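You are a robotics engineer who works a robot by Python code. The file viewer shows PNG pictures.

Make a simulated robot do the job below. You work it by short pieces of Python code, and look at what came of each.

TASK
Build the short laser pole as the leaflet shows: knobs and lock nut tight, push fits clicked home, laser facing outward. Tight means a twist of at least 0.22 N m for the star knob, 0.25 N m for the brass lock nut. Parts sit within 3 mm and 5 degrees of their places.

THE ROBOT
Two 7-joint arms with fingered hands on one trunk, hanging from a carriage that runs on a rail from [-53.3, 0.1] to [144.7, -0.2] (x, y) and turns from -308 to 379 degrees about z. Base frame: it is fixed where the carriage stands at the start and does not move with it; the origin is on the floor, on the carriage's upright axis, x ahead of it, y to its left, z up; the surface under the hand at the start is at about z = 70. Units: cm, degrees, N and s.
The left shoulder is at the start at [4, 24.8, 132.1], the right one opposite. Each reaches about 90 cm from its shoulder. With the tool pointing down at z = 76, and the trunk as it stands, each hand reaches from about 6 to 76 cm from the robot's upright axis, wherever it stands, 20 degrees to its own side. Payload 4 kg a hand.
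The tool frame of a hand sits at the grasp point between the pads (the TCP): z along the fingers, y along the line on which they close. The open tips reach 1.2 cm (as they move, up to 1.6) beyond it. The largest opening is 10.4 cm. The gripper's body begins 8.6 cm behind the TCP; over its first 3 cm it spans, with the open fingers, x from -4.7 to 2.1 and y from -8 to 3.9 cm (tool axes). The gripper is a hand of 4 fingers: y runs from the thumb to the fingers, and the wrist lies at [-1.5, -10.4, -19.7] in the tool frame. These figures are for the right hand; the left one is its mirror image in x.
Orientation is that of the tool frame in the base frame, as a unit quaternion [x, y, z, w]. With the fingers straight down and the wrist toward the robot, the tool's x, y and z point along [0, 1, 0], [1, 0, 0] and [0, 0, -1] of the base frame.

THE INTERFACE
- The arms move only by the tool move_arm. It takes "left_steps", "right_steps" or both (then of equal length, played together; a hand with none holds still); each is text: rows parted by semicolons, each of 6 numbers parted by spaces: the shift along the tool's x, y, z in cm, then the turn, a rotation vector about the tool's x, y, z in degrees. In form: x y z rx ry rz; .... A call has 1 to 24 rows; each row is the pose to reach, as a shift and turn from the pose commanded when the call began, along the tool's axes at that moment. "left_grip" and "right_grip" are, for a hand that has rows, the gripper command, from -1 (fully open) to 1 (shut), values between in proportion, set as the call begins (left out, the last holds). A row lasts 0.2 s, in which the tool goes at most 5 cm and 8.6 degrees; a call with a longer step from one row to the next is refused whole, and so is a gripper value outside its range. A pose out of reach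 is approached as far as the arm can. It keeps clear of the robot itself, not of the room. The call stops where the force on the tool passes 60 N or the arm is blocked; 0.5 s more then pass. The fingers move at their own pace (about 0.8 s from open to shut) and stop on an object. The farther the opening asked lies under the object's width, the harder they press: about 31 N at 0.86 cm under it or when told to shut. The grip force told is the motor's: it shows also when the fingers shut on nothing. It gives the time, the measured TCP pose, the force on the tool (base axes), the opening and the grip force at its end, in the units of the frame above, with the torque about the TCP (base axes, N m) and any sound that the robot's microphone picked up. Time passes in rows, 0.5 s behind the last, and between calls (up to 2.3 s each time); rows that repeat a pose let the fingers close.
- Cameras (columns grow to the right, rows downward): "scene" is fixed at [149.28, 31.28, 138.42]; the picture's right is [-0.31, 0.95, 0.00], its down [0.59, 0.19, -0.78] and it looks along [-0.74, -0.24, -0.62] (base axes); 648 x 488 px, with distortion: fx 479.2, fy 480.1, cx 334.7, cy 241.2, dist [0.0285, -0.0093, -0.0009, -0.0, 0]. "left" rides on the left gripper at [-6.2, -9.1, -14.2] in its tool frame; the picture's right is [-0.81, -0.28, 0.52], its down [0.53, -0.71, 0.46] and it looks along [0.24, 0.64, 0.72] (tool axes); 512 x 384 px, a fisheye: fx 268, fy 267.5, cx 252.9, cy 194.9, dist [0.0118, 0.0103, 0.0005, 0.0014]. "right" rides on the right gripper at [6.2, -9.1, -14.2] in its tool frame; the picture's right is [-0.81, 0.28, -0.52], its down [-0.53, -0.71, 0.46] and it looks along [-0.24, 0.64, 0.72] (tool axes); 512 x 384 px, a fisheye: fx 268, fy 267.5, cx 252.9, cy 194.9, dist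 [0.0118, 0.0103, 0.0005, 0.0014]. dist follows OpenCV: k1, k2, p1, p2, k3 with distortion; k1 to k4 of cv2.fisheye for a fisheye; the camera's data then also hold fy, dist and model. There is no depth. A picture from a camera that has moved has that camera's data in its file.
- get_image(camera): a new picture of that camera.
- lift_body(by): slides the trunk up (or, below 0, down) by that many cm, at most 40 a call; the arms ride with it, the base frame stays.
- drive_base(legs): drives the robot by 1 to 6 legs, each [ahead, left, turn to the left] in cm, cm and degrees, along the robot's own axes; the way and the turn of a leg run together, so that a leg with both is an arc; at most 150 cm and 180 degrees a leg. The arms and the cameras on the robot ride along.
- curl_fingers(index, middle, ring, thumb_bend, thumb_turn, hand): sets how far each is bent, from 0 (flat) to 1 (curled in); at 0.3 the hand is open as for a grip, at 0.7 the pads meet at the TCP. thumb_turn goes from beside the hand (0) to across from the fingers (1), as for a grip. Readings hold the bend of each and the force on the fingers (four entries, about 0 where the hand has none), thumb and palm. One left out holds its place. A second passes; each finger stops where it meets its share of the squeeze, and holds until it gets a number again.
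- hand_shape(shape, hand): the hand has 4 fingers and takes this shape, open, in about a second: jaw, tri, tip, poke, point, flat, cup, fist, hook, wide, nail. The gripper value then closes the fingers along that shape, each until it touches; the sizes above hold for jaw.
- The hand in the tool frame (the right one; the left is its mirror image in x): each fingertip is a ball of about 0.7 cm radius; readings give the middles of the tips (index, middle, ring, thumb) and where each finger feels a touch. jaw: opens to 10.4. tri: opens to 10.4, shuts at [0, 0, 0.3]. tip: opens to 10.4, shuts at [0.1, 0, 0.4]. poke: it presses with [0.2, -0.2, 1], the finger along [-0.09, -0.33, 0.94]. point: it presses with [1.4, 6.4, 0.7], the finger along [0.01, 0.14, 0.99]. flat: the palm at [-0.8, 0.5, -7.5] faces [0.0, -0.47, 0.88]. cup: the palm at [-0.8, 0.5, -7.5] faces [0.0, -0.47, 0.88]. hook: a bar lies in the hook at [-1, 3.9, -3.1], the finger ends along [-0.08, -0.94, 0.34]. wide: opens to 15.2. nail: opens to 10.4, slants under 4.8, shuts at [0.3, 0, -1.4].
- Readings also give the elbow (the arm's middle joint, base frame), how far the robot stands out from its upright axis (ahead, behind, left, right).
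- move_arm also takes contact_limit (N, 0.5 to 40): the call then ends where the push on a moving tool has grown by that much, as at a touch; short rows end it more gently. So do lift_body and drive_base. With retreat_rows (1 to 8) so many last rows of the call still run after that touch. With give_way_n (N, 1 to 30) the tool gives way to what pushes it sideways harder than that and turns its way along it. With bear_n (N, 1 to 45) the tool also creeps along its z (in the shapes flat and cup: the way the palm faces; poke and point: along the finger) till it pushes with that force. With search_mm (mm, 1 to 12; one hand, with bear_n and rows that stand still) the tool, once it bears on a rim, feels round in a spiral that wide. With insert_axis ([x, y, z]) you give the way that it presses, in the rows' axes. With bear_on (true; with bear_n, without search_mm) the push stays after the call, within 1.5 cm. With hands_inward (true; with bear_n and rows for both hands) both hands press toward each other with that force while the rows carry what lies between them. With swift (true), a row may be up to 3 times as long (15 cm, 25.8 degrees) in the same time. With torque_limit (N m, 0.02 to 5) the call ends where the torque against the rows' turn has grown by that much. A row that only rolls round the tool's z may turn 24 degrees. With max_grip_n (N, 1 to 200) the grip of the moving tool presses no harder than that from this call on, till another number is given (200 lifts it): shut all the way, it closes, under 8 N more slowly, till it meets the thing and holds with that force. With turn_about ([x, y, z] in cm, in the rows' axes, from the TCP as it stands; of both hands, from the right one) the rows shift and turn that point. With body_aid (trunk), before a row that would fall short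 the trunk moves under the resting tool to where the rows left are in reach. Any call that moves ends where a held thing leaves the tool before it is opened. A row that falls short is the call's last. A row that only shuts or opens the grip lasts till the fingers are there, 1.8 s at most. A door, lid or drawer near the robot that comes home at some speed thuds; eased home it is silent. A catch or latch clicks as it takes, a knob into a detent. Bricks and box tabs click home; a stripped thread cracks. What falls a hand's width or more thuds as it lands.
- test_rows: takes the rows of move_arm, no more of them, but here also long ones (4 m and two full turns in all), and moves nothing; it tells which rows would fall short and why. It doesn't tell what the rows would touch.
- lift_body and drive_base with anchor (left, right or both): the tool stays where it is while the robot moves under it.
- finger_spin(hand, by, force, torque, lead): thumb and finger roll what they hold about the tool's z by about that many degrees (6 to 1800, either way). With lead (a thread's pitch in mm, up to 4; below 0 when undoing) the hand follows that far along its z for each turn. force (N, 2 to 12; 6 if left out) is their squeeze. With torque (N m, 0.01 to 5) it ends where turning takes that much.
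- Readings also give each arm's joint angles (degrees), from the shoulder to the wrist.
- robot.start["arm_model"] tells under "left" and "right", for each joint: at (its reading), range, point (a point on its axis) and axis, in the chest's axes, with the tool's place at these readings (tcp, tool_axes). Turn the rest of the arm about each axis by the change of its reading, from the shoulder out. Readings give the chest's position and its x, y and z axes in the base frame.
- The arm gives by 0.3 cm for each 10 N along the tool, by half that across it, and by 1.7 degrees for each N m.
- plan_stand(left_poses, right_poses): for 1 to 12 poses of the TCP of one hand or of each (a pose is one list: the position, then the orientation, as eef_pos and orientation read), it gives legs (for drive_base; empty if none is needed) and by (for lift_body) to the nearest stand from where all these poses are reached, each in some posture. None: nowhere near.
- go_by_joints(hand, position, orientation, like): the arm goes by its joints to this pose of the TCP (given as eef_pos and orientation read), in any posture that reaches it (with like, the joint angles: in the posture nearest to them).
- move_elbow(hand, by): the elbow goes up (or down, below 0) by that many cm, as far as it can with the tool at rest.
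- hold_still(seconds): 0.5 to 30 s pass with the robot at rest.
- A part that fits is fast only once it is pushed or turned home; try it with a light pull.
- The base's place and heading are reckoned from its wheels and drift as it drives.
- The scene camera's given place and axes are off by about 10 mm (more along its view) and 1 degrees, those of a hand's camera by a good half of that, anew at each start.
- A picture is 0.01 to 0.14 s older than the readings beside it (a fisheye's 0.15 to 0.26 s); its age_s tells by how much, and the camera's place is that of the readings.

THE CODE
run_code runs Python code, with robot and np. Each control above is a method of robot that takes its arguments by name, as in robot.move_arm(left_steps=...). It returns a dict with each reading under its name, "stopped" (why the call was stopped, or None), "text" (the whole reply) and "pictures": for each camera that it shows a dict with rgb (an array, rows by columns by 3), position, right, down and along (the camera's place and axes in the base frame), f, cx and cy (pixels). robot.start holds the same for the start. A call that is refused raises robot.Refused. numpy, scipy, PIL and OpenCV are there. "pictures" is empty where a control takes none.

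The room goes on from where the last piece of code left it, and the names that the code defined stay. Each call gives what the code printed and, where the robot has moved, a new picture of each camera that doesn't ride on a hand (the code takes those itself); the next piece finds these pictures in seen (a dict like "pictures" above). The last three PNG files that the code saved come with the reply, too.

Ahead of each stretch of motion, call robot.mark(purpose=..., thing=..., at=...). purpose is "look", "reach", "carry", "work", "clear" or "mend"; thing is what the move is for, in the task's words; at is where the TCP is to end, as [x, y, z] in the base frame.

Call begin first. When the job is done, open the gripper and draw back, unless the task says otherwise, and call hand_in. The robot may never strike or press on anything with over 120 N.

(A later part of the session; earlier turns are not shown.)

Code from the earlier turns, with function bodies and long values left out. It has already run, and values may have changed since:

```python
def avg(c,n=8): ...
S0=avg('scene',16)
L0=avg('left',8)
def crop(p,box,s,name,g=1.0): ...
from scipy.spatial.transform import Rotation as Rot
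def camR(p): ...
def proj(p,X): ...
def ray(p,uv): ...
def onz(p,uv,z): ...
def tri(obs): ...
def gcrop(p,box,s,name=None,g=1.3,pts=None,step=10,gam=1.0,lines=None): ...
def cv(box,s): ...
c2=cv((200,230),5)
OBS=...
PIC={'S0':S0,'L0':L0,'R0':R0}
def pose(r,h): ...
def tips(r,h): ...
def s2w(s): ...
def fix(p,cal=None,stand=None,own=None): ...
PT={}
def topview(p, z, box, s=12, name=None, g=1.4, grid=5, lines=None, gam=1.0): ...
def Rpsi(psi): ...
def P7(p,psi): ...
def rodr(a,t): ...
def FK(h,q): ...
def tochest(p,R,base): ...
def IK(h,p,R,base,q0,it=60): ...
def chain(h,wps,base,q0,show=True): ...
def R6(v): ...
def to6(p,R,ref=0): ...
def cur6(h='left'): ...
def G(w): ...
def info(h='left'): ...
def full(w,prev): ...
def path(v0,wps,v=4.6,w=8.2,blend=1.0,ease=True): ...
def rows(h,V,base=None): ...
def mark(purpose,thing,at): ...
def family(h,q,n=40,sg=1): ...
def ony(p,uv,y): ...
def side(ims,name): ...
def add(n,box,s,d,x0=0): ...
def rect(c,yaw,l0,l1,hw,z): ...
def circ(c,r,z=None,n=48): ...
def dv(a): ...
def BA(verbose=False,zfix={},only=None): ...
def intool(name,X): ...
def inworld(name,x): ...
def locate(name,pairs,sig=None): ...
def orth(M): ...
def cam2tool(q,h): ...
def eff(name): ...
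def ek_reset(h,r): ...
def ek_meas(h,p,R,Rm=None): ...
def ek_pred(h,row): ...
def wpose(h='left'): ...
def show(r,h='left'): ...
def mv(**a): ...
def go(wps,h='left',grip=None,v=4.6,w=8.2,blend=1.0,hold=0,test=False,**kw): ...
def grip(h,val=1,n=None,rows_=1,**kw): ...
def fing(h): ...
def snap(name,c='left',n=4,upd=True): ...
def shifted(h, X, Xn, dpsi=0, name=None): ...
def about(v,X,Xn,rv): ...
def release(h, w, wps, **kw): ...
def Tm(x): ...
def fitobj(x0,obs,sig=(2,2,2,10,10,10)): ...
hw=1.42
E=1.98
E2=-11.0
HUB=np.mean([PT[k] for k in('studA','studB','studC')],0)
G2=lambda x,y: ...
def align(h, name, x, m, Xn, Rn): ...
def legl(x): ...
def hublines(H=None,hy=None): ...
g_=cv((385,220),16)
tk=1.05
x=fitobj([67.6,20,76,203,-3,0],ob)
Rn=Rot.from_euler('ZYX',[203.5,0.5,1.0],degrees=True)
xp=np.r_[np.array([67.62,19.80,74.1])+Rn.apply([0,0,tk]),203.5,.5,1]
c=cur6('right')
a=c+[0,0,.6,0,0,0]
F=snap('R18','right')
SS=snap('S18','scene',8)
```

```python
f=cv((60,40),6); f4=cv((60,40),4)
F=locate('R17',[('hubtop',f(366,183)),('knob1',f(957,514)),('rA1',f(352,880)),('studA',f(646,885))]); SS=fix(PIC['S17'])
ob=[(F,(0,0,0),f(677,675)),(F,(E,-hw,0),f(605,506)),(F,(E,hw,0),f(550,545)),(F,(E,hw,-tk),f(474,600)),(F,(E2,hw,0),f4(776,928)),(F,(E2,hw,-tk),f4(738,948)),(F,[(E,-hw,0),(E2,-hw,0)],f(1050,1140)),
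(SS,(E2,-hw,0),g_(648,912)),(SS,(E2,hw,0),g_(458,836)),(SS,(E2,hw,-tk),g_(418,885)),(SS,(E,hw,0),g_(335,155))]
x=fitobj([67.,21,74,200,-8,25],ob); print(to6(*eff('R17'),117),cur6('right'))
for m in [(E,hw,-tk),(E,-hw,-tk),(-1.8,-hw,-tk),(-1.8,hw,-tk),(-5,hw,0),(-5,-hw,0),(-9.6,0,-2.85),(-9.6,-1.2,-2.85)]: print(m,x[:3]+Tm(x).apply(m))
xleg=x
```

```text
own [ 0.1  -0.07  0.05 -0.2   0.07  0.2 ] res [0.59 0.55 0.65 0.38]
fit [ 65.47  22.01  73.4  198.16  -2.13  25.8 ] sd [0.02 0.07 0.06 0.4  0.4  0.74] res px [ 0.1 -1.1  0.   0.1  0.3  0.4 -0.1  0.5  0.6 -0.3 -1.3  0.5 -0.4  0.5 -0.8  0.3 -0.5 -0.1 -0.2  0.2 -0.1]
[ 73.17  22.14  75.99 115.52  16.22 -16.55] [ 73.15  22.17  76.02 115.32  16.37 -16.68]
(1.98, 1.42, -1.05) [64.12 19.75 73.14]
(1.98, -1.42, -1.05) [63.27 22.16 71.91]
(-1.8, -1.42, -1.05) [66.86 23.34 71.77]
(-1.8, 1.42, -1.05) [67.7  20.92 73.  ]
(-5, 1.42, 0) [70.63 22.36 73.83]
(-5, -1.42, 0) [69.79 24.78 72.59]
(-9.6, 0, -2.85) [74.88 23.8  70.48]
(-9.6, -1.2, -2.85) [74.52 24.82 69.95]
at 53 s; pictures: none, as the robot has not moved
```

```python
def leggrip(x,d=4.3,yaw=2.5,pitch=4,zc=-.2,ref=112):
    R=Tm(x)*Rot.from_euler('z',yaw,degrees=True)*Rot.from_euler('x',180,degrees=True)*Rot.from_euler('y',pitch,degrees=True)
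    return to6(x[:3]+Tm(x).apply([-d,0.0,zc]),R,ref)
g=leggrip(xleg); pre=g.copy(); pre[:3]-=R6(g).apply([0,0,3.0]); print(g,pre)
for t_ in [[.6,3.3,.45],[-1.05,3.45,.45],[-2.65,3.55,.1],[0,-3.5,.3]]: w_=g[:3]+R6(g).apply(t_); print(w_,np.linalg.norm((w_-HUB)[:2]))
t=go([pre,g],'right',test=True)
assert 'every row' in t
mark('mend','leg',g)
r=go([pre],'right',grip=G(4.8),v=2,w=7)
r=go([g],'right',v=1.2,hold=1,contact_limit=4)
F=snap('R19','right'); SS=snap('S19','scene',8)
side([gcrop(F,(100,100,330,330),3.6,None,g=1.5,gam=.8,step=20,lines=[proj(F,l) for l in legl(xleg)]),gcrop(SS,(380,215,450,290),10,None,g=1.8)],'a.png')
```

```text
[ 69.57  23.27  73.06 110.24 -26.57  -2.28] [ 69.45  24.61  75.74 110.24 -26.57  -2.28]
[67.91 25.64 71.3 ] 10.822659338527215
[69.41 26.29 71.04] 12.272944022392071
[70.87 27.04 71.12] 13.806464510750587
[70.76 20.21 74.3 ] 9.90935471466737
7 rows: every row is in reach
t 54.6 stop: None | est [ 69.43  24.55  75.74 110.37 -26.55  -2.34] meas [ 69.38  24.44  75.74 110.61 -26.48  -2.43] F [-0.4, -0.6, -0.4] T [0.0, 0.0, 0.01] w 4.59 gf 0.1
t 56.2 stop: None | est [ 69.56  23.26  73.06 110.19 -26.59  -2.26] meas [ 69.55  23.22  73.06 110.01 -26.62  -2.2 ] F [-0.3, 0.6, 0.3] T [0.05, 0.02, 0.02] w 4.59 gf 0.1
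at 56 s; pictures: scene, a.png
```

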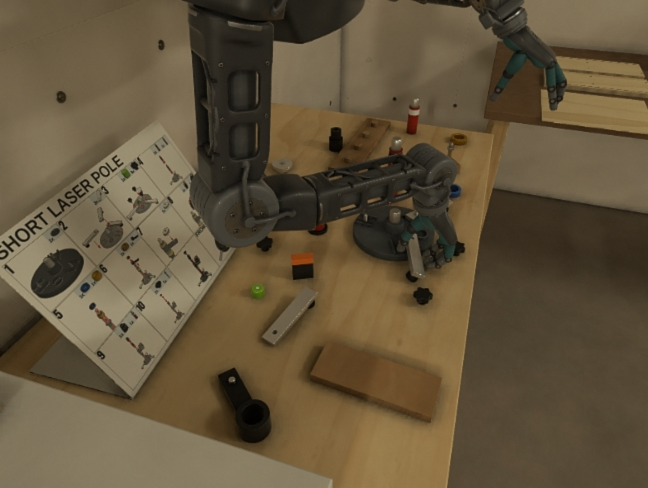

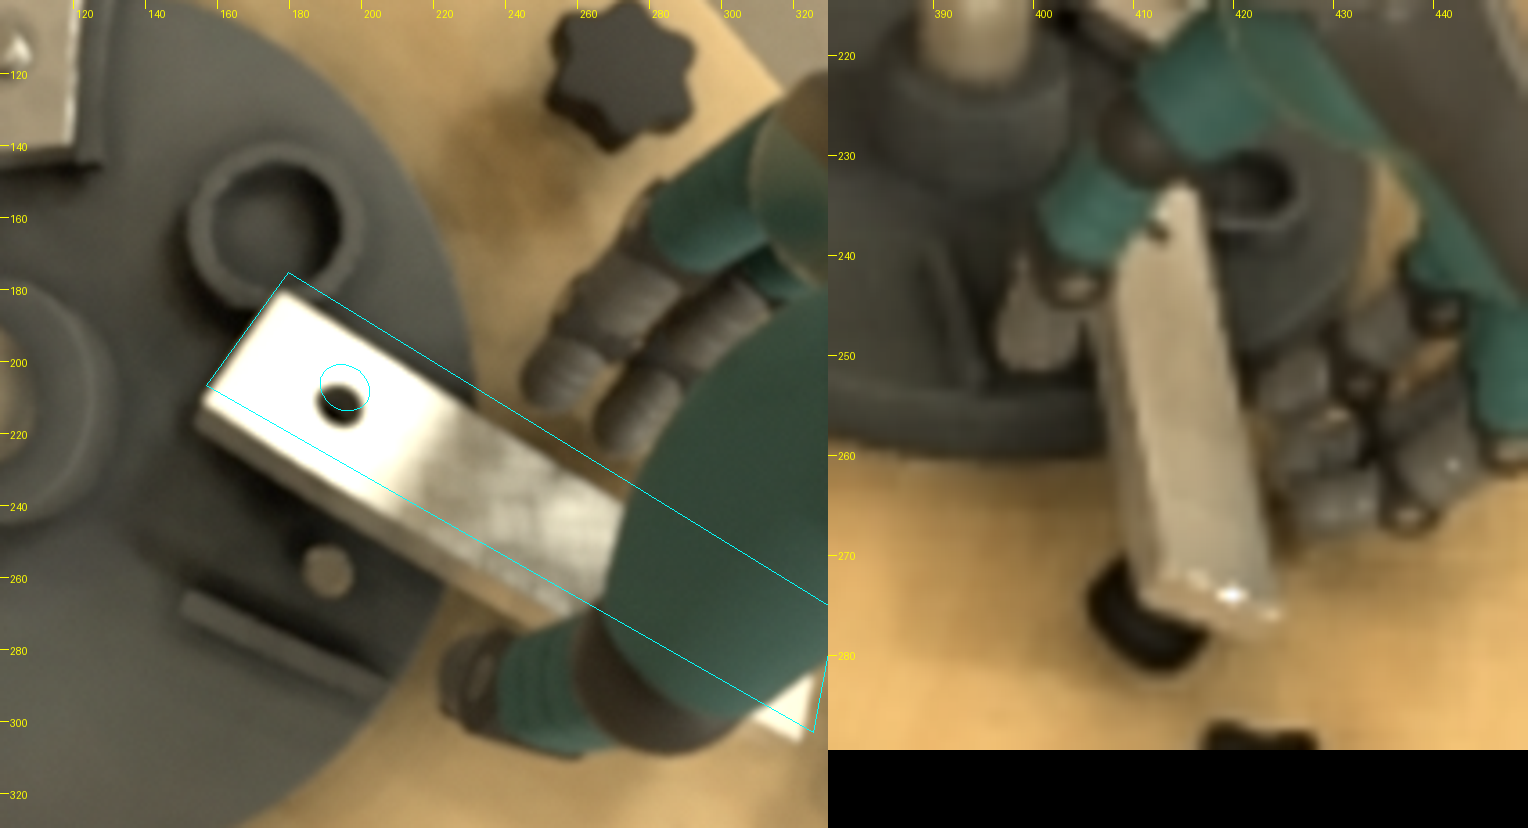

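```python
f=cv((100,100),3.6); g_=cv((380,215),10); G2=lambda x,y:g_(x-828,y)
F=locate('R19',[('socket',f(275,228)),('knob1',f(626,70)),('rA1',f(184,601)),('studA',f(327,572))]); SS=fix(PIC['S19'])
ob=[(F,(0,0,0),f(340,406)),(F,(E,-hw,0),f(282,288)),(F,(E,hw,0),f(201,401)),(F,(E,hw,-tk),f(193,425)),(F,(E2,hw,0),f(801,742)),(F,[(E,-hw,0),(E2,-hw,0)],f(620,503)),(F,[(E,hw,0),(E2,hw,0)],f(565,614)),
(SS,(E2,-hw,0),G2(1281,616)),(SS,(E2,hw,0),G2(1163,570)),(SS,(E2,hw,-tk),G2(1139,602)),(SS,(E,-hw,0),G2(1198,187)),(SS,(0,0,0),G2(1159,231))]
x=fitobj(xleg,ob); print(to6(*eff('R19'),117),cur6('right'),leggrip(x))
```

```text
own [ 0.03 -0.06  0.32  0.32  0.16  0.28] res [0.83 0.95 0.42 0.85]
fit [ 65.5   21.92  73.38 198.12  -2.72  26.86] sd [0.02 0.02 0.09 0.16 0.58 1.19] res px [-0.2 -1.1  0.   0.1  0.5 -0.3 -0.3  0.5  0.3 -0.1  0.7 -0.7 -0.   0.1 -0.2  0.2 -0.7  0.3 -0.4  0.4 -0.8 -0.3]
[ 69.47  23.41  73.23 110.17 -26.26  -2.25] [ 69.55  23.28  73.02 110.12 -26.58  -2.26] [ 69.61  23.16  73.   110.32 -27.77  -2.07]
at 56 s; pictures: none, as the robot has not moved
```

```python
g=leggrip(x); g[2]-=.05
r=go([g],'right',grip=1,max_grip_n=14,hold=6); fing('right')
F=snap('R20','right'); SS=snap('S20','scene',8)
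side([gcrop(F,(100,100,330,330),3.6,None,g=1.5,gam=.8,step=20,lines=[proj(F,l) for l in legl(x)]),gcrop(SS,(380,215,450,290),10,None,g=1.8)],'a.png')
```

```text
t 57.8 stop: None | est [ 69.61  23.14  72.93 110.28 -27.76  -2.07] meas [ 69.65  23.04  72.86 110.05 -27.71  -2.05] F [0.01, 0.24, -0.01] T [0.06, 0.02, 0.04] w 2.17 gf 14.2
   tips [[0.7, 1.69, 0.49], [-1.07, 1.72, 0.32], [-2.79, 1.46, 0.16], [0.05, -2.12, 0.33]] ff [9.0, 2.4, 2.7, 0.0, 14.1, 0.1] touch [[0.76, 1.31, 0.53], [-1.15, 1.09, 0.32], [-2.66, 1.0, 0.08], [-0.06, -1.53, 0.29]]
at 58 s; pictures: scene, a.png
```

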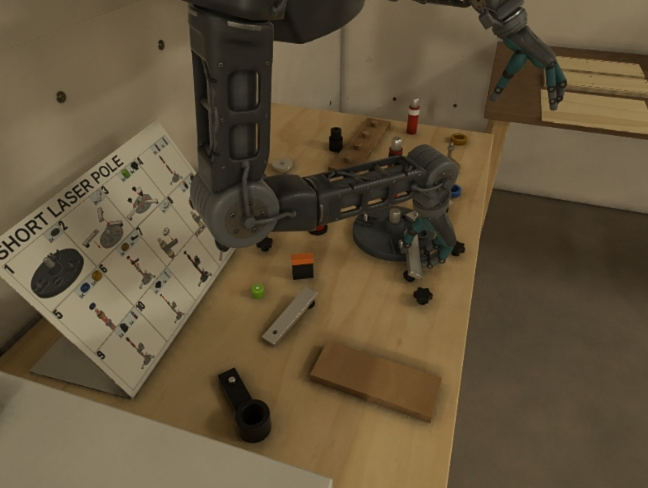

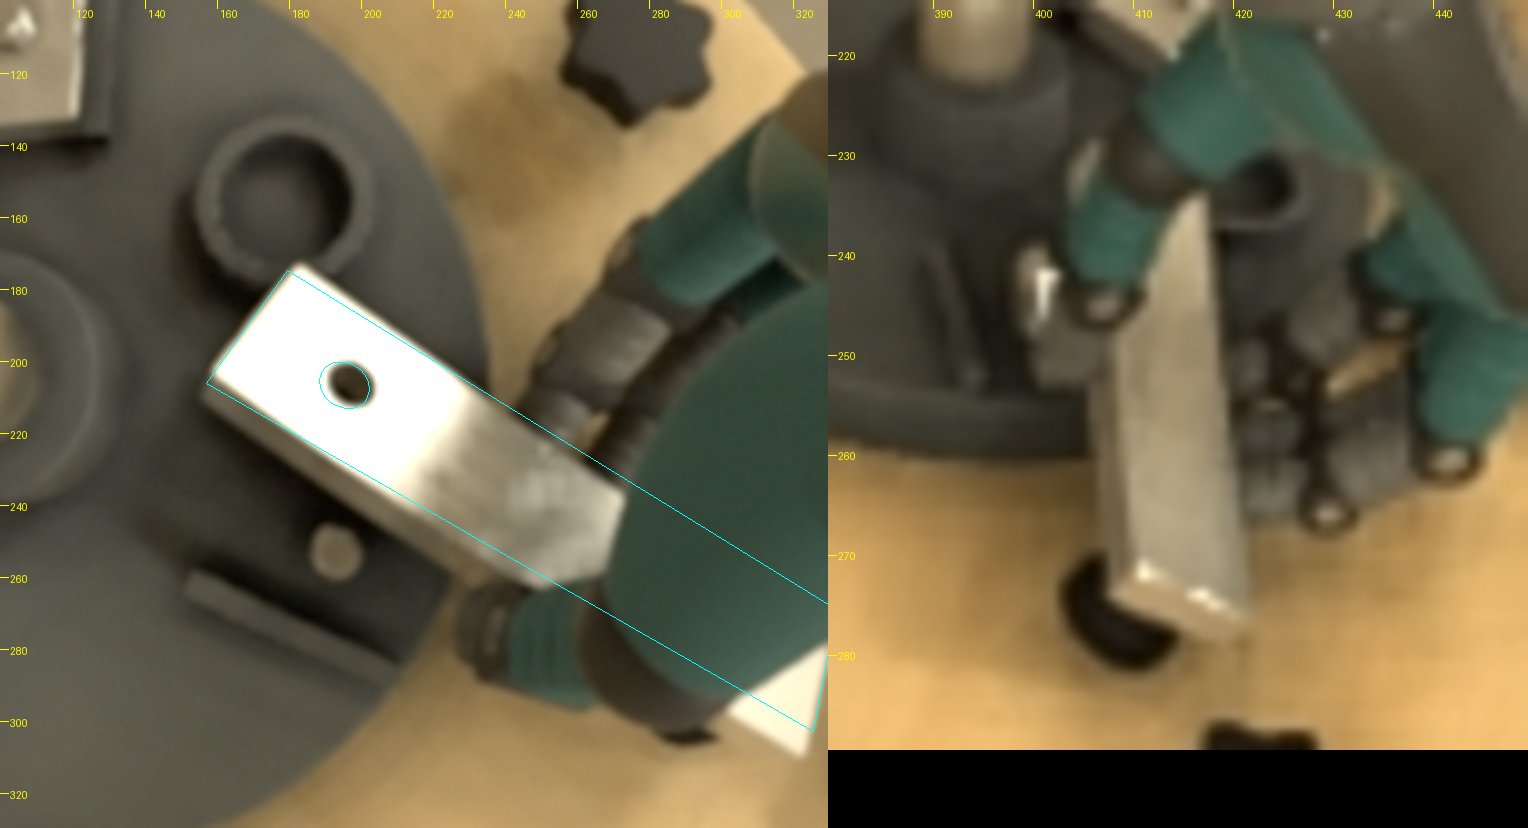

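```python
xg=np.array([65.45,22.0,73.33,195.5,-2.7,27.5])
Rn=Rot.from_euler('ZYX',[204,-4,0],degrees=True)
a=align('right','R20',xg,[0,0,-tk],np.r_[PT['studA'][:2],74.9]+.2*dv(24),Rn); c=cur6('right'); print(a)
m=(c+a)/2; m[2]=76.5
mark('carry','leg',a)
r=go([c+[0,0,2.2,0,0,0],m,a],'right',v=1.3,w=5,hold=2); fing('right')
F=snap('R21','right'); SS=snap('S21','scene',8)
xp=np.r_[np.r_[PT['studA'][:2],74.9]+.2*dv(24)+Rn.apply([0,0,tk]),204,-4,0]
gcrop(F,(60,90,290,290),6,'a.png',g=1.3,gam=.7,step=20,pts=proj(F,np.array([PT[k] for k in('knob1','hubtop','rA1','socket','studA')])),lines=[proj(F,circ(PT['studA'],.4,71.85))]+[proj(F,l) for l in legl(xp)])
gcrop(SS,(385,220,430,290),16,'b.png',g=1.8,pts=proj(SS,PT['studA']),lines=[proj(SS,l) for l in legl(xp)])
```

```text
[ 71.78  21.72  75.49 118.76  -2.57   6.32]
t 59.8 stop: None | est [ 71.79  21.72  75.53 118.8   -2.62   6.35] meas [ 71.83  21.69  75.65 119.01  -2.86   6.49] F [0.36, -0.18, -1.54] T [0.0, 0.0, 0.01] w 1.96 gf 14.2
   tips [[0.7, 1.69, 0.49], [-1.07, 1.72, 0.32], [-2.71, 1.52, 0.08], [0.02, -2.04, 0.33]] ff [9.0, 2.8, 3.0, 0.0, 14.8, 0.0] touch [[0.73, 1.32, 0.5], [-1.03, 1.22, 0.32], [-2.74, 0.97, 0.05], [-0.04, -1.59, 0.25]]
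at 60 s; pictures: scene, a.png, b.png
```

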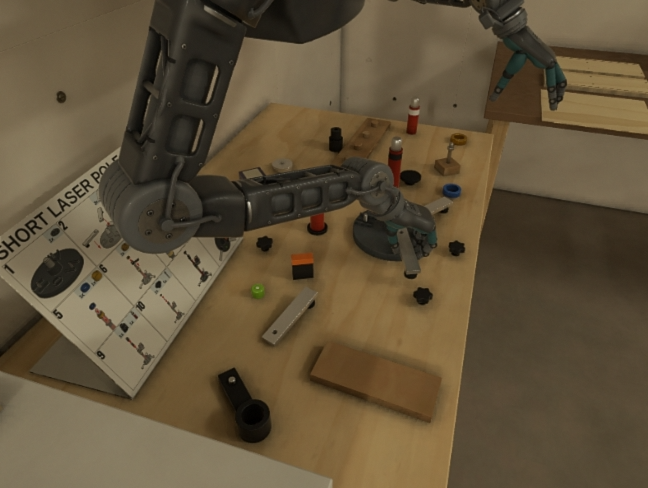

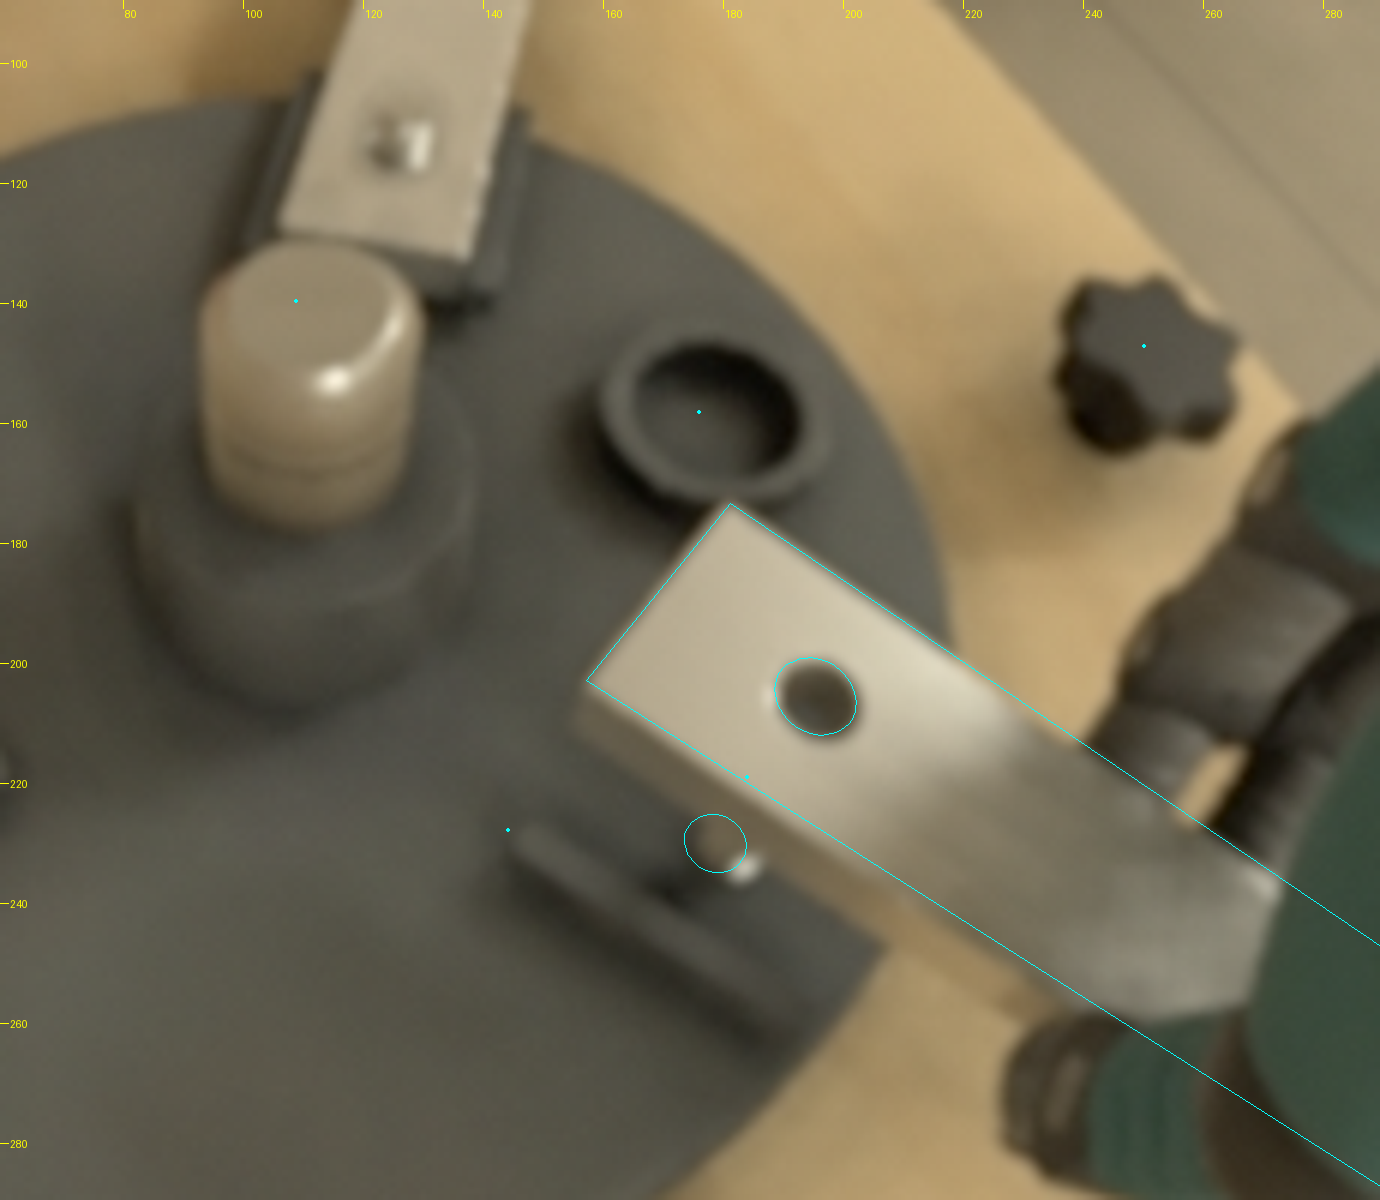

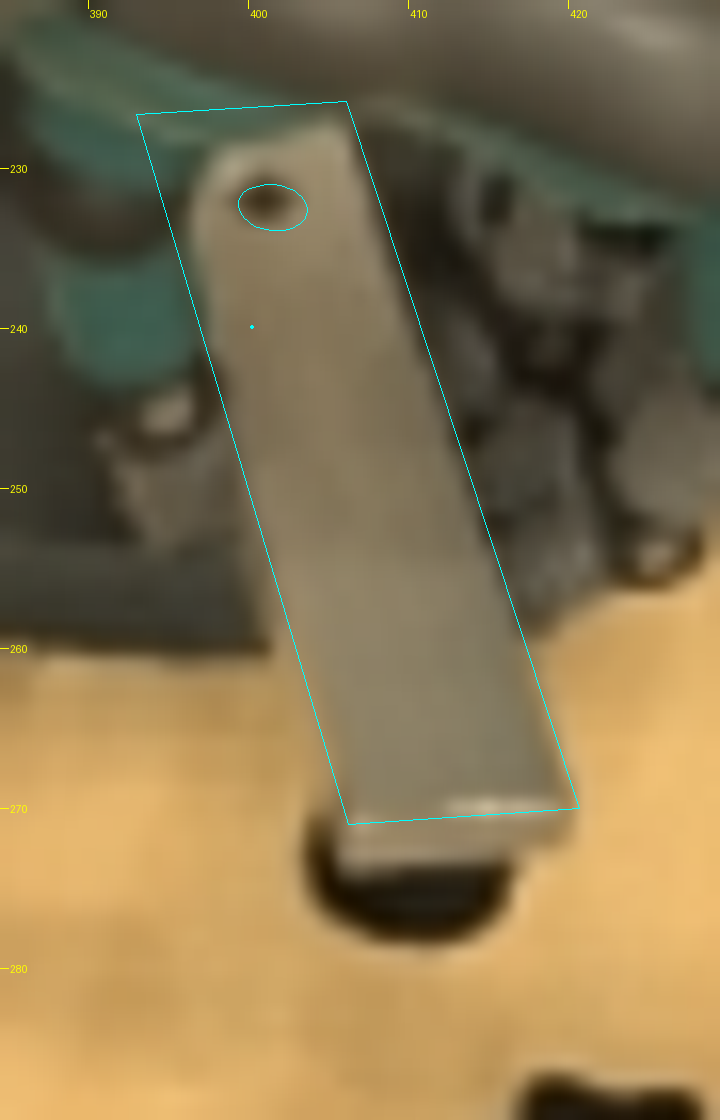

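```python
f=cv((60,90),6); g_=cv((385,220),16)
F=locate('R21',[('hubtop',f(313,302)),('socket',f(716,412)),('knob1',f(1157,347)),('rA1',f(524,834))]); SS=fix(PIC['S21'])
ob=[(F,(0,0,0),f(818,702)),(F,(E,-hw,0),f(729,503)),(F,(E,hw,0),f(587,688)),(F,(E,hw,-tk),f(571,732)),(F,[(E,-hw,0),(E2,-hw,0)],f(1080,742)),(F,[(E,hw,0),(E2,hw,0)],f(1090,1008)),
(SS,(E2,-hw,0),g_(578,803)),(SS,(E2,hw,0),g_(348,822)),(SS,(E2,hw,-tk),g_(342,876)),(SS,(0,0,0),g_(265,200)),(SS,[(E,-hw,0),(E2,-hw,0)],g_(385,250))]
x=fitobj(xp,ob); print(to6(*eff('R21'),117),cur6('right'))
hb=x[:3]+Tm(x).apply([0,0,-tk]); d=hb-PT['studA']; print('hole bottom',hb,'along(out)',d@dv(24),'lat',d@dv(114))
```

```text
own [-0.04 -0.15 -0.03 -0.18 -0.04  0.1 ] res [0.16 0.4  0.29 0.29]
fit [ 67.8   19.74  76.   205.1   -4.19   0.07] sd [0.04 0.05 0.1  0.39 0.62 1.27] res px [ 0.2 -0.6  0.1  0.3  0.3 -0.2 -0.3  0.1 -0.1 -0.9  0.4 -0.3  0.4 -0.3  0.1  0.1 -0.2 -0.   0.2]
[ 71.63  21.63  75.48 119.    -2.93   6.33] [ 71.77  21.74  75.53 118.81  -2.64   6.35]
hole bottom [67.73 19.7  74.95] along(out) 0.07424176980877598 lat -0.12271261693207268
at 60 s; pictures: none, as the robot has not moved
```

```python
Rn=Rot.from_euler('ZYX',[204.7,-3,0],degrees=True)
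a=align('right','R21',x,[0,0,-tk],np.r_[PT['studA'][:2],74.15]+.05*dv(24),Rn); b=a.copy(); b[2]-=.85
mark('carry','leg',b)
V=np.array([(cur6('right')+a)/2,a,a+(b-a)*.35,a+(b-a)*.7,b,b])
r=mv(right_steps=rows('right',V)); show(r,'right'); fing('right')
F=snap('R22','right'); SS=snap('S22','scene',8)
xp=np.r_[np.r_[PT['studA'][:2],73.3]+Rn.apply([0,0,tk]),204.7,-3,0]
side([gcrop(F,(100,110,290,300),4.3,None,g=1.3,step=20,lines=[proj(F,l) for l in legl(xp)],pts=proj(F,PT['socket'])),gcrop(SS,(380,215,450,285),10,None,g=1.8,pts=proj(SS,PT['studA']),lines=[proj(SS,l) for l in legl(xp)])],'a.png')
```

```text
t 61.2 stop: None | est [ 71.71  21.79  73.97 118.43  -2.05   5.31] meas [ 71.73  21.7   73.94 118.51  -2.16   5.25] F [-0.8, -0.7, -0.6] T [-0.02, 0.07, -0.03] w 1.92 gf 14.1
   tips [[0.7, 1.69, 0.49], [-1.07, 1.72, 0.32], [-2.89, 1.5, 0.01], [0.02, -2.04, 0.33]] ff [9.1, 2.8, 2.9, 0.0, 14.4, 0.1] touch [[0.72, 1.29, 0.55], [-0.95, 1.23, 0.34], [-2.73, 1.04, 0.01], [-0.02, -1.57, 0.29]]
at 61 s; pictures: scene, a.png
```

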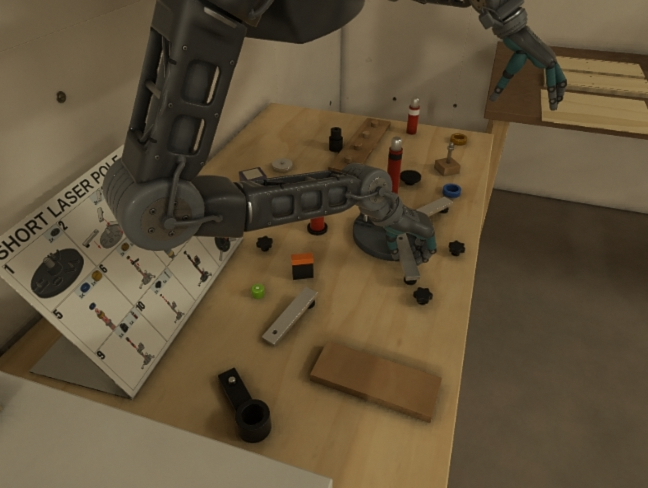

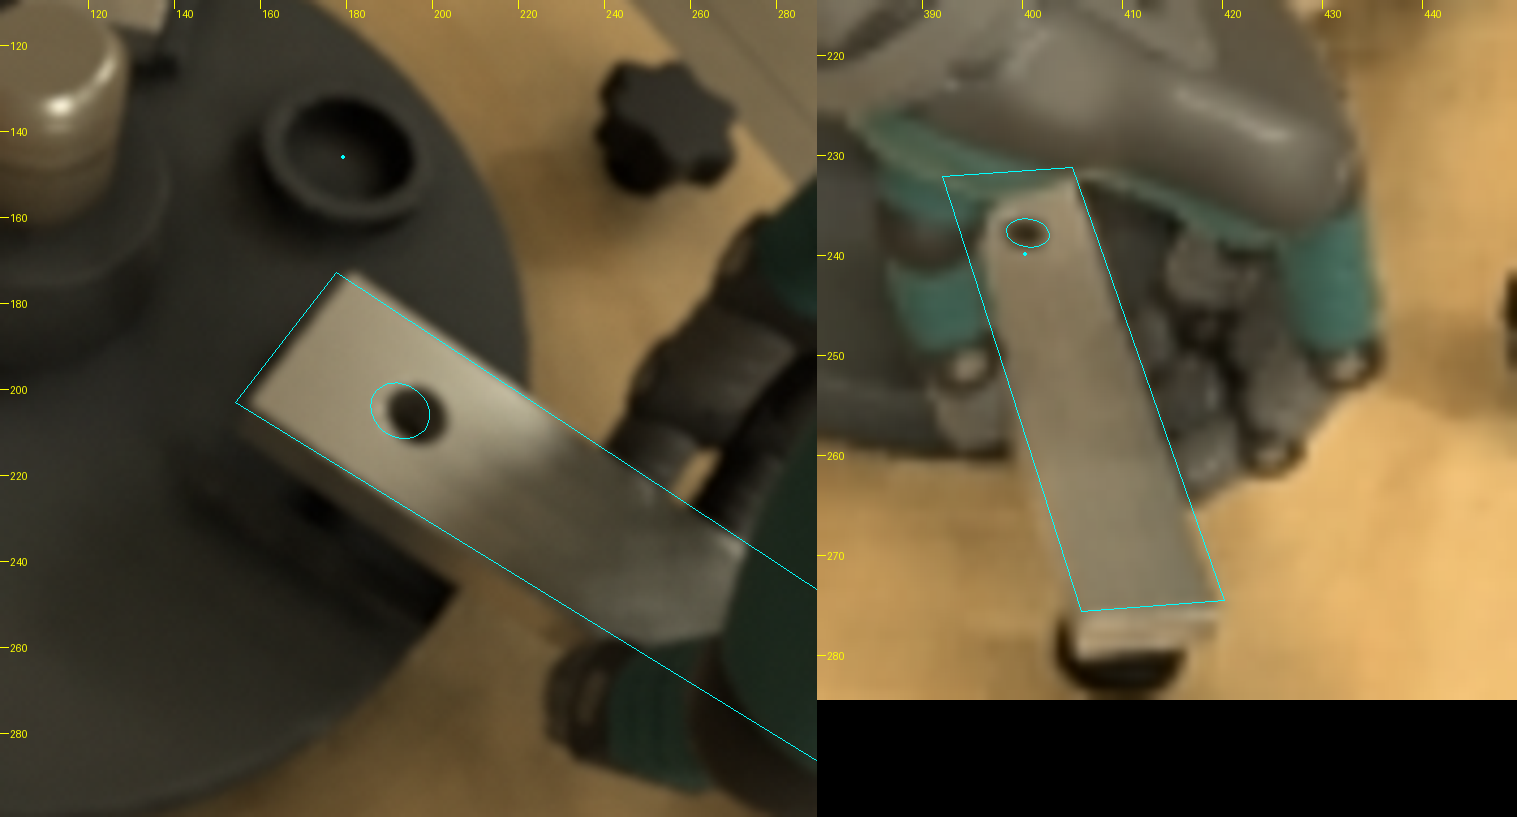

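```python
c=cur6('right'); X=np.r_[PT['studA'][:2],73.6]; ax=np.cross([0,0,1],dv(204))
a=about(c,X,X-[0,0,.5],2.5*ax+[0,0,-.5]); b=a.copy(); b[2]-=1.25
r=go([a,b],'right',v=.4,w=2,blend=.3,hold=1,contact_limit=4); fing('right')
F=snap('R23','right'); SS=snap('S23','scene',8)
xp=np.r_[PT['studA'][:2],72.85,204,0,0]
side([gcrop(F,(100,110,290,300),4.3,None,g=1.3,step=20,lines=[proj(F,l) for l in legl(xp)],pts=proj(F,PT['socket'])),gcrop(SS,(380,215,450,285),10,None,g=1.8,pts=proj(SS,PT['studA']),lines=[proj(SS,l) for l in legl(xp)])],'a.png')
```

```text
t 62.6 stop: stopped in row 5 (right hand): the force on the tool changed by as much as was asked; the commanded pose now lies on the row's line, as far along as the tool got | est [ 71.6   21.78  73.59 117.79  -1.27   3.23] meas [ 71.6   21.78  73.59 117.79  -1.27   3.23] F [-1.3, -1.6, -0.6] T [0.0, 0.0, 0.0] w 1.9 gf 14.0
    {'stopped in row 5 (right hand)': "the force on the tool changed by as much as was asked; the commanded pose now lies on the row's line, as far along as the tool got"}
   tips [[0.63, 1.75, 0.57], [-1.05, 1.66, 0.42], [-2.7, 1.59, 0.05], [0.02, -2.04, 0.33]] ff [9.0, 3.1, 2.5, 0.0, 14.5, 0.1] touch [[0.55, 1.34, 0.54], [-1.07, 1.22, 0.44], [-2.7, 0.99, 0.01], [-0.11, -1.57, 0.26]]
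at 63 s; pictures: scene, a.png
```

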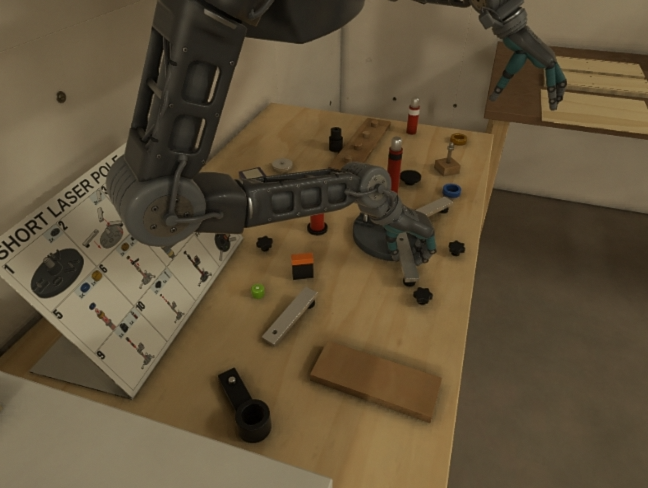

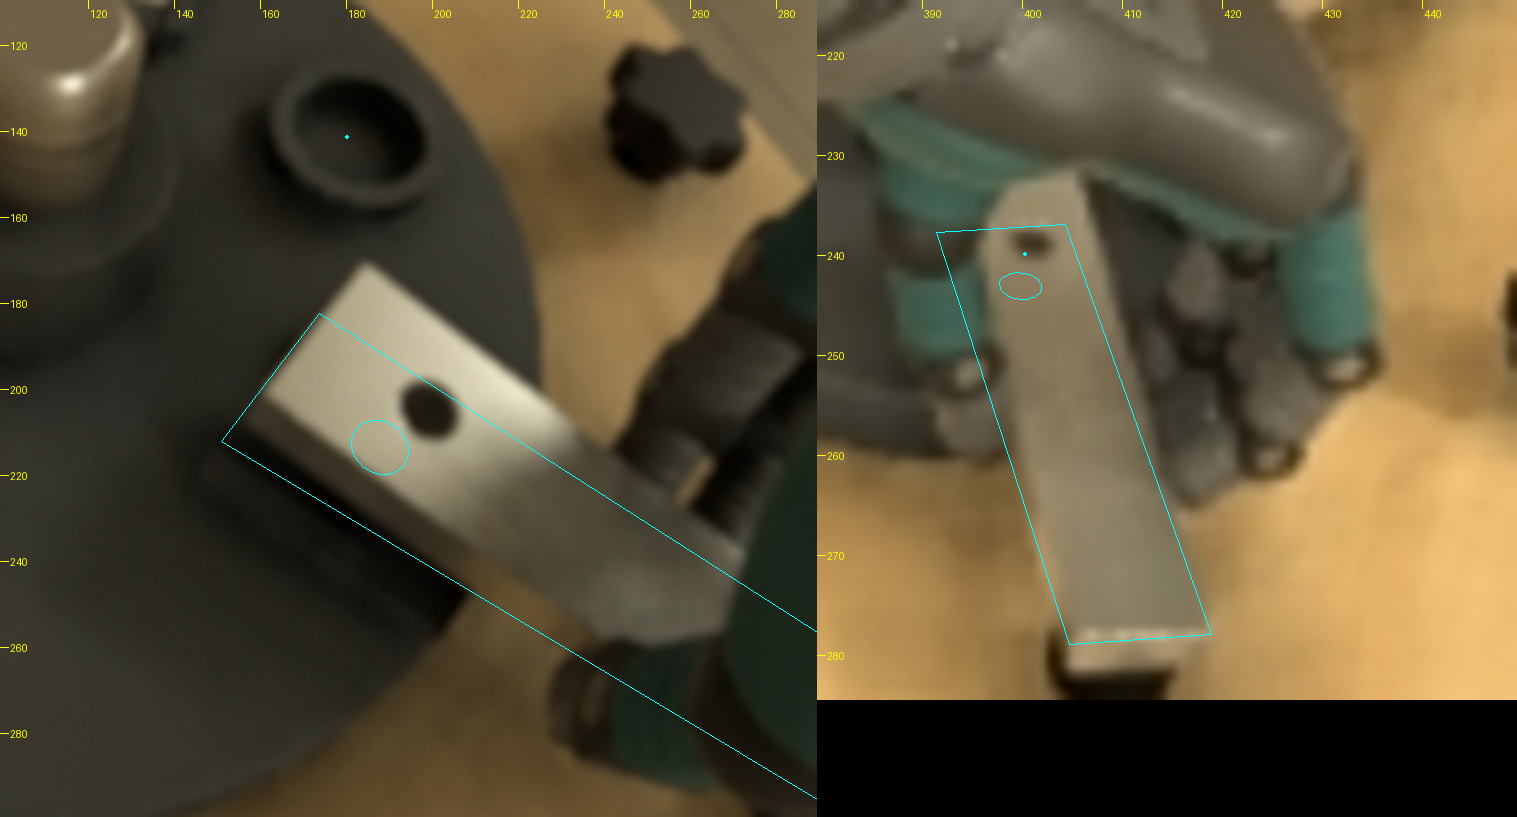

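```python
c=cur6('right'); X=np.r_[PT['studA'][:2],73.4]
a=about(c,X,X+.15*dv(215)-[0,0,.1],6*ax); b=a.copy(); b[2]-=1.35
r=go([a,b],'right',v=.35,w=2.5,blend=.3,hold=1,contact_limit=5); fing('right')
F=snap('R24','right'); SS=snap('S24','scene',8)
side([gcrop(F,(100,110,290,300),4.3,None,g=1.3,step=20,lines=[proj(F,l) for l in legl(xp)],pts=proj(F,PT['socket'])),gcrop(SS,(380,215,450,285),10,None,g=1.8,pts=proj(SS,PT['studA']),lines=[proj(SS,l) for l in legl(xp)])],'a.png')
```

```text
t 64.8 stop: None | est [ 71.46  21.67  72.59 117.78   1.18  -2.27] meas [ 71.52  21.59  72.52 117.79   1.27  -2.28] F [0.0, 0.1, -1.1] T [0.0, 0.02, -0.03] w 1.95 gf 14.3
   tips [[0.57, 1.82, 0.59], [-1.1, 1.64, 0.37], [-2.7, 1.59, 0.05], [-0.03, -1.97, 0.34]] ff [9.4, 3.4, 2.3, 0.0, 14.6, 0.0] touch [[0.7, 1.28, 0.53], [-0.99, 1.27, 0.35], [-2.67, 1.13, 0.06], [-0.16, -1.5, 0.35]]
at 65 s; pictures: scene, a.png
```

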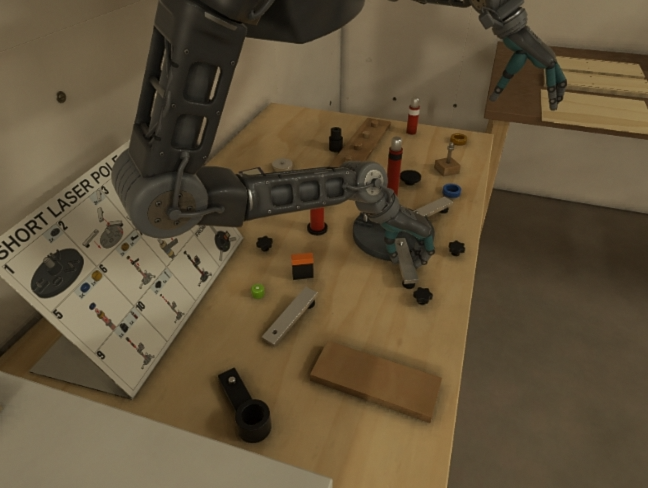

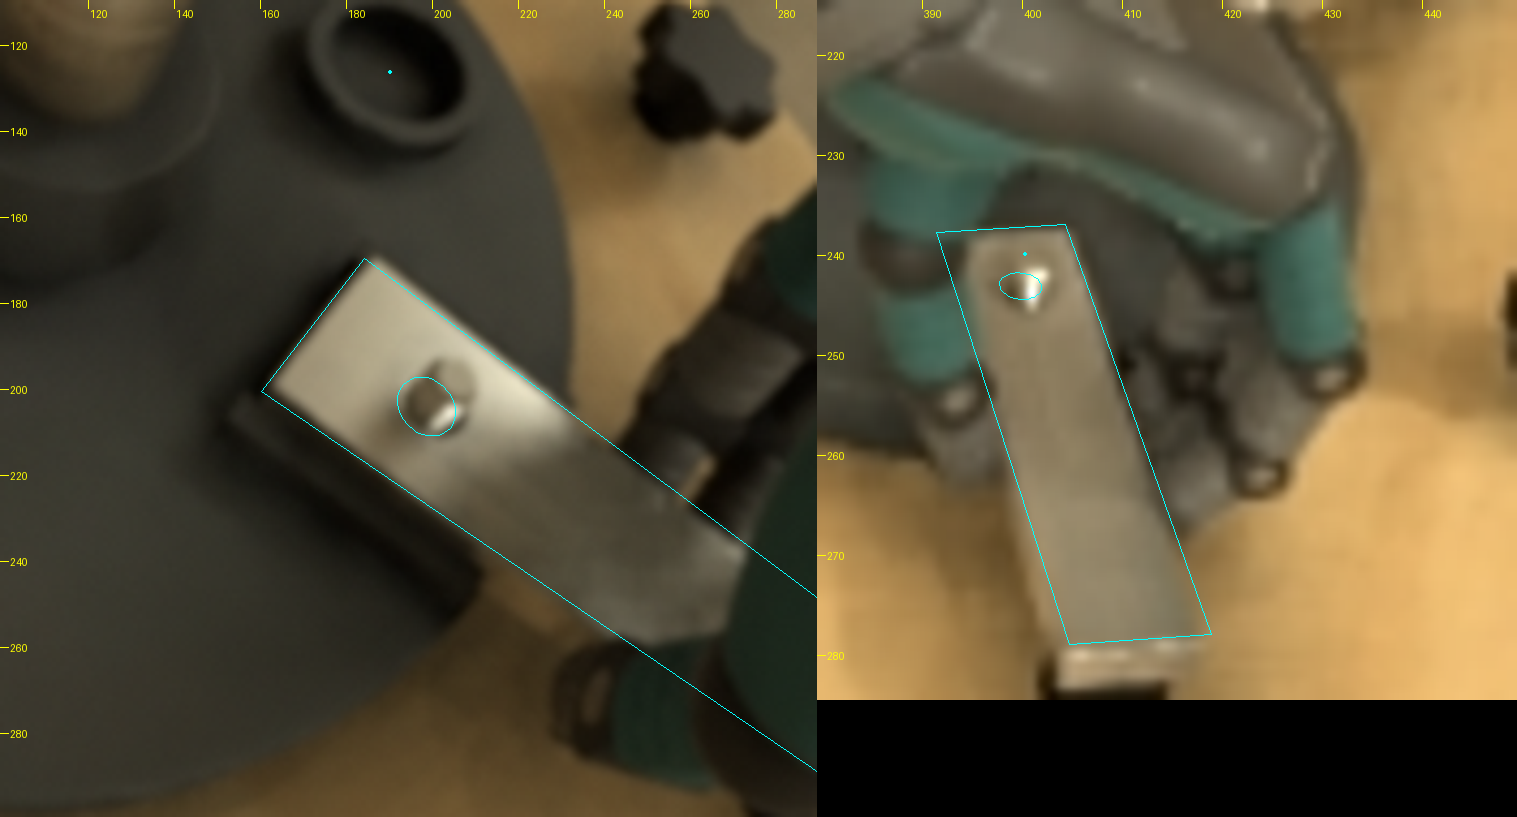

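```python
c=cur6('right'); b=c-[0,0,.35,0,0,0]
r=go([b],'right',v=.2,contact_limit=3)
mark('clear','leg',c[:3]+[0,0,7])
r=mv(right_steps='0 0 0 0 0 0',right_grip=G(4.8)); show(r,'right')
FS=fix(S0); F9=fix(PIC['R9']); f=cv((60,60),4)
ob=[(FS,(0,0,0),c2(374,510)),(FS,(E,-hw,0),c2(309,534)),(FS,(E,hw,0),c2(373,568)),(FS,(E2,hw,0),c2(591,311)),(FS,(E2,-hw,0),c2(531,283)),
(F9,(0,0,0),f(720,389)),(F9,(E,-hw,0),f(694,327)),(F9,(E,hw,0),f(635,370)),(F9,[(E,-hw,0),(E2,-hw,0)],f(825,438)),(F9,[(E,hw,-tk),(E2,hw,-tk)],f(770,505)),
(fix(PIC['R3']),(0,0,0),OBS['leg1h'][3][1]),(fix(L0),(0,0,0),OBS['leg1h'][1][1])]
x1=fitobj([97.3,3.3,71.4,-16,8,0],ob)
def onx(p,uv,x):
    r=ray(p,uv); o=np.array(p['position']); return np.squeeze(o+r*((x-o[0])/r[:,0])[:,None])
print('trunk bottom',[onx(FS,(305,42),xx) for xx in(62,70,78)])
def leggripL(x,d=4.3,yaw=-4.5,pitch=-4,zc=-.2,ref=70):
    R=Tm(x)*Rot.from_euler('z',180+yaw,degrees=True)*Rot.from_euler('x',180,degrees=True)*Rot.from_euler('y',pitch,degrees=True)
    return to6(x[:3]+Tm(x).apply([-d,0.0,zc]),R,ref)
gL=leggripL(x1); print(gL,cur6('left'))
t=go([[60,28,93,85],[80,14,89,75],gL+[0,0,6,0,0,0],gL],'left',test=True)
```

```text
t 65.8 stop: stopped in row 2 (right hand): the force on the tool changed by as much as was asked; the commanded pose now lies on the row's line, as far along as the tool got | est [ 71.5   21.61  72.48 117.79   1.27  -2.28] meas [ 71.5   21.61  72.48 117.79   1.27  -2.28] F [-0.4, 0.3, -0.7] T [0.02, -0.01, 0.0] w 1.99 gf 13.4
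    {'stopped in row 2 (right hand)': "the force on the tool changed by as much as was asked; the commanded pose now lies on the row's line, as far along as the tool got"}
t 67.0 stop: None | est [ 71.51  21.6   72.47 117.79   1.29  -2.35] meas [ 71.51  21.59  72.47 117.79   1.3   -2.4 ] F [-0.2, 0.15, 0.17] T [-0.01, -0.04, 0.01] w 4.71 gf 0.1
fit [ 97.27   3.44  71.41 -17.32   9.71   0.93] sd [0.03 0.05 0.06 0.55 0.75 1.8 ] res px [ 0.5 -0.1  0.3 -0.2 -0.4  0.3 -0.3  0.1 -0.1 -0.3 -0.3  0.1 -0.1  0.4  0.5 -0.8  0.8 -1.3 -0.  -0.1  0.   0.4]
trunk bottom [array([ 62.  ,  -2.73, 110.28]), array([ 70.  ,   0.34, 112.84]), array([ 78.  ,   3.41, 115.4 ])]
[93.19  4.72 71.94 68.1   2.29  5.27] [44.88 38.48 97.99 88.35  0.02  0.05]
16 rows: left hand would fall short: row 1, 2, 3, 4, 5, 6, 7, 8, 9, 10, 11, 12, 13, 14, 15, 16 (row 1: joint 4 at its end (1 is at the shoulder); short by 0.8 cm and 0.0 degrees; no clear posture reaches the last pose from here; it does with the tool turned by [-6.0, -14.0, 0.0] degrees about the base axes; with body_aid the robot looks for a place from which the rows are in reach)
at 67 s; pictures: scene
```

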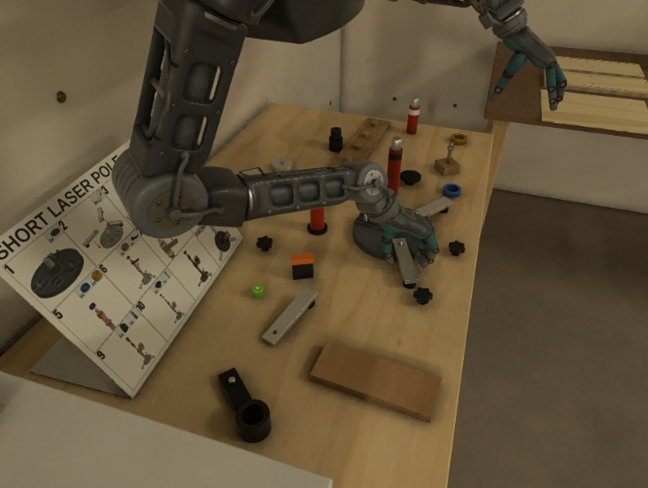

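```python
c=cur6('right')
wp=[[*c[:2],78,118],[85,25,82,124],[102,29,82,130]]
t=go(wp,'right',test=True); assert 'every row' in t
mark('clear','leg',wp[-1]); r=go(wp,'right'); info('right')
t=go([[52,37,91,85],[72,22,86,75],gL+[0,0,6,0,0,0],gL],'left',test=True)
```

```text
9 rows: every row is in reach
t 69.5 stop: None | est [101.97  29.05  82.02 130.04   0.05  -0.08] meas [101.94  29.09  82.   129.87   0.22  -0.28] F [1.2, -0.6, 0.6] T [-0.06, -0.01, 0.0] w 4.74 gf 0.0
{'right_grip_width': 4.74, 'right_grasp_force': 0.0, 'right_shape': 'jaw', 'right_bend': [0.51, 0.52, 0.52, 0.51, 1.0], 'right_finger forces': [0.0, 0.0, 0.0, 0.0, 0.0, 0.1], 'right_fingertips': [[0.58, 3.15, 0.38], [-1.07, 3.11, 0.38], [-2.68, 3.13, -0.03], [0.0, -3.18, 0.31]], 'right_joint angles': [-20.8, 82.1, -34.5, 121.2, 28.5, -14.6, 22.7], 'right_elbow': [127.3, 2.58, 125.18]} [70.21, 0.01, 132.15]
16 rows: left hand would fall short: row 14, 15, 16 (row 14: the arm would meet the robot's body; short by 0.7 cm and 0.0 degrees; no clear posture reaches the last pose from here; it does with the tool turned by [-6.0, -14.0, 0.0] degrees about the base axes; with body_aid the robot looks for a place from which the rows are in reach)
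at 69 s; pictures: scene
```

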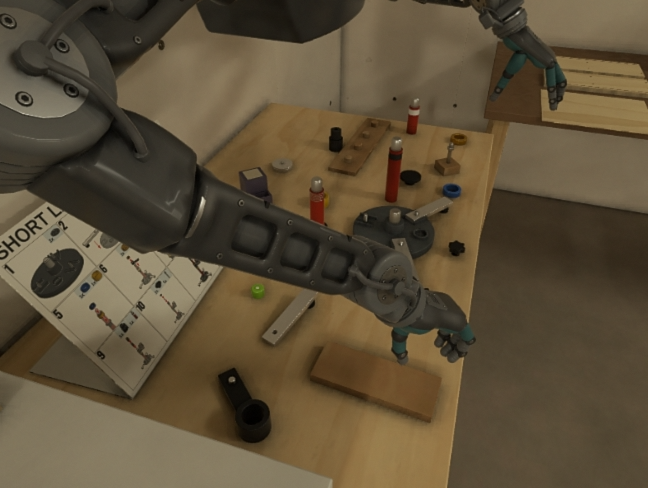

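```python
for dx in(6,9,12):
    D=np.array([dx,0,0,0,0,0.])
    wp=[[52,37,91,85],np.array([76,20,86,75,0,0])-D,gL+[0,0,6,0,0,0]-D,gL-D,gL+[0,0,8,0,0,0]-D,np.array([74,8,84,130,0,0])-D,np.array([60.3,5.9,78,170,0,0])-D,np.array([60.3,5.9,72.5,170,0,0])-D]
    print(dx); go(wp,'left',test=True)
```

```text
6
29 rows: every row is in reach
9
29 rows: every row is in reach
12
28 rows: every row is in reach
at 69 s; pictures: scene
```

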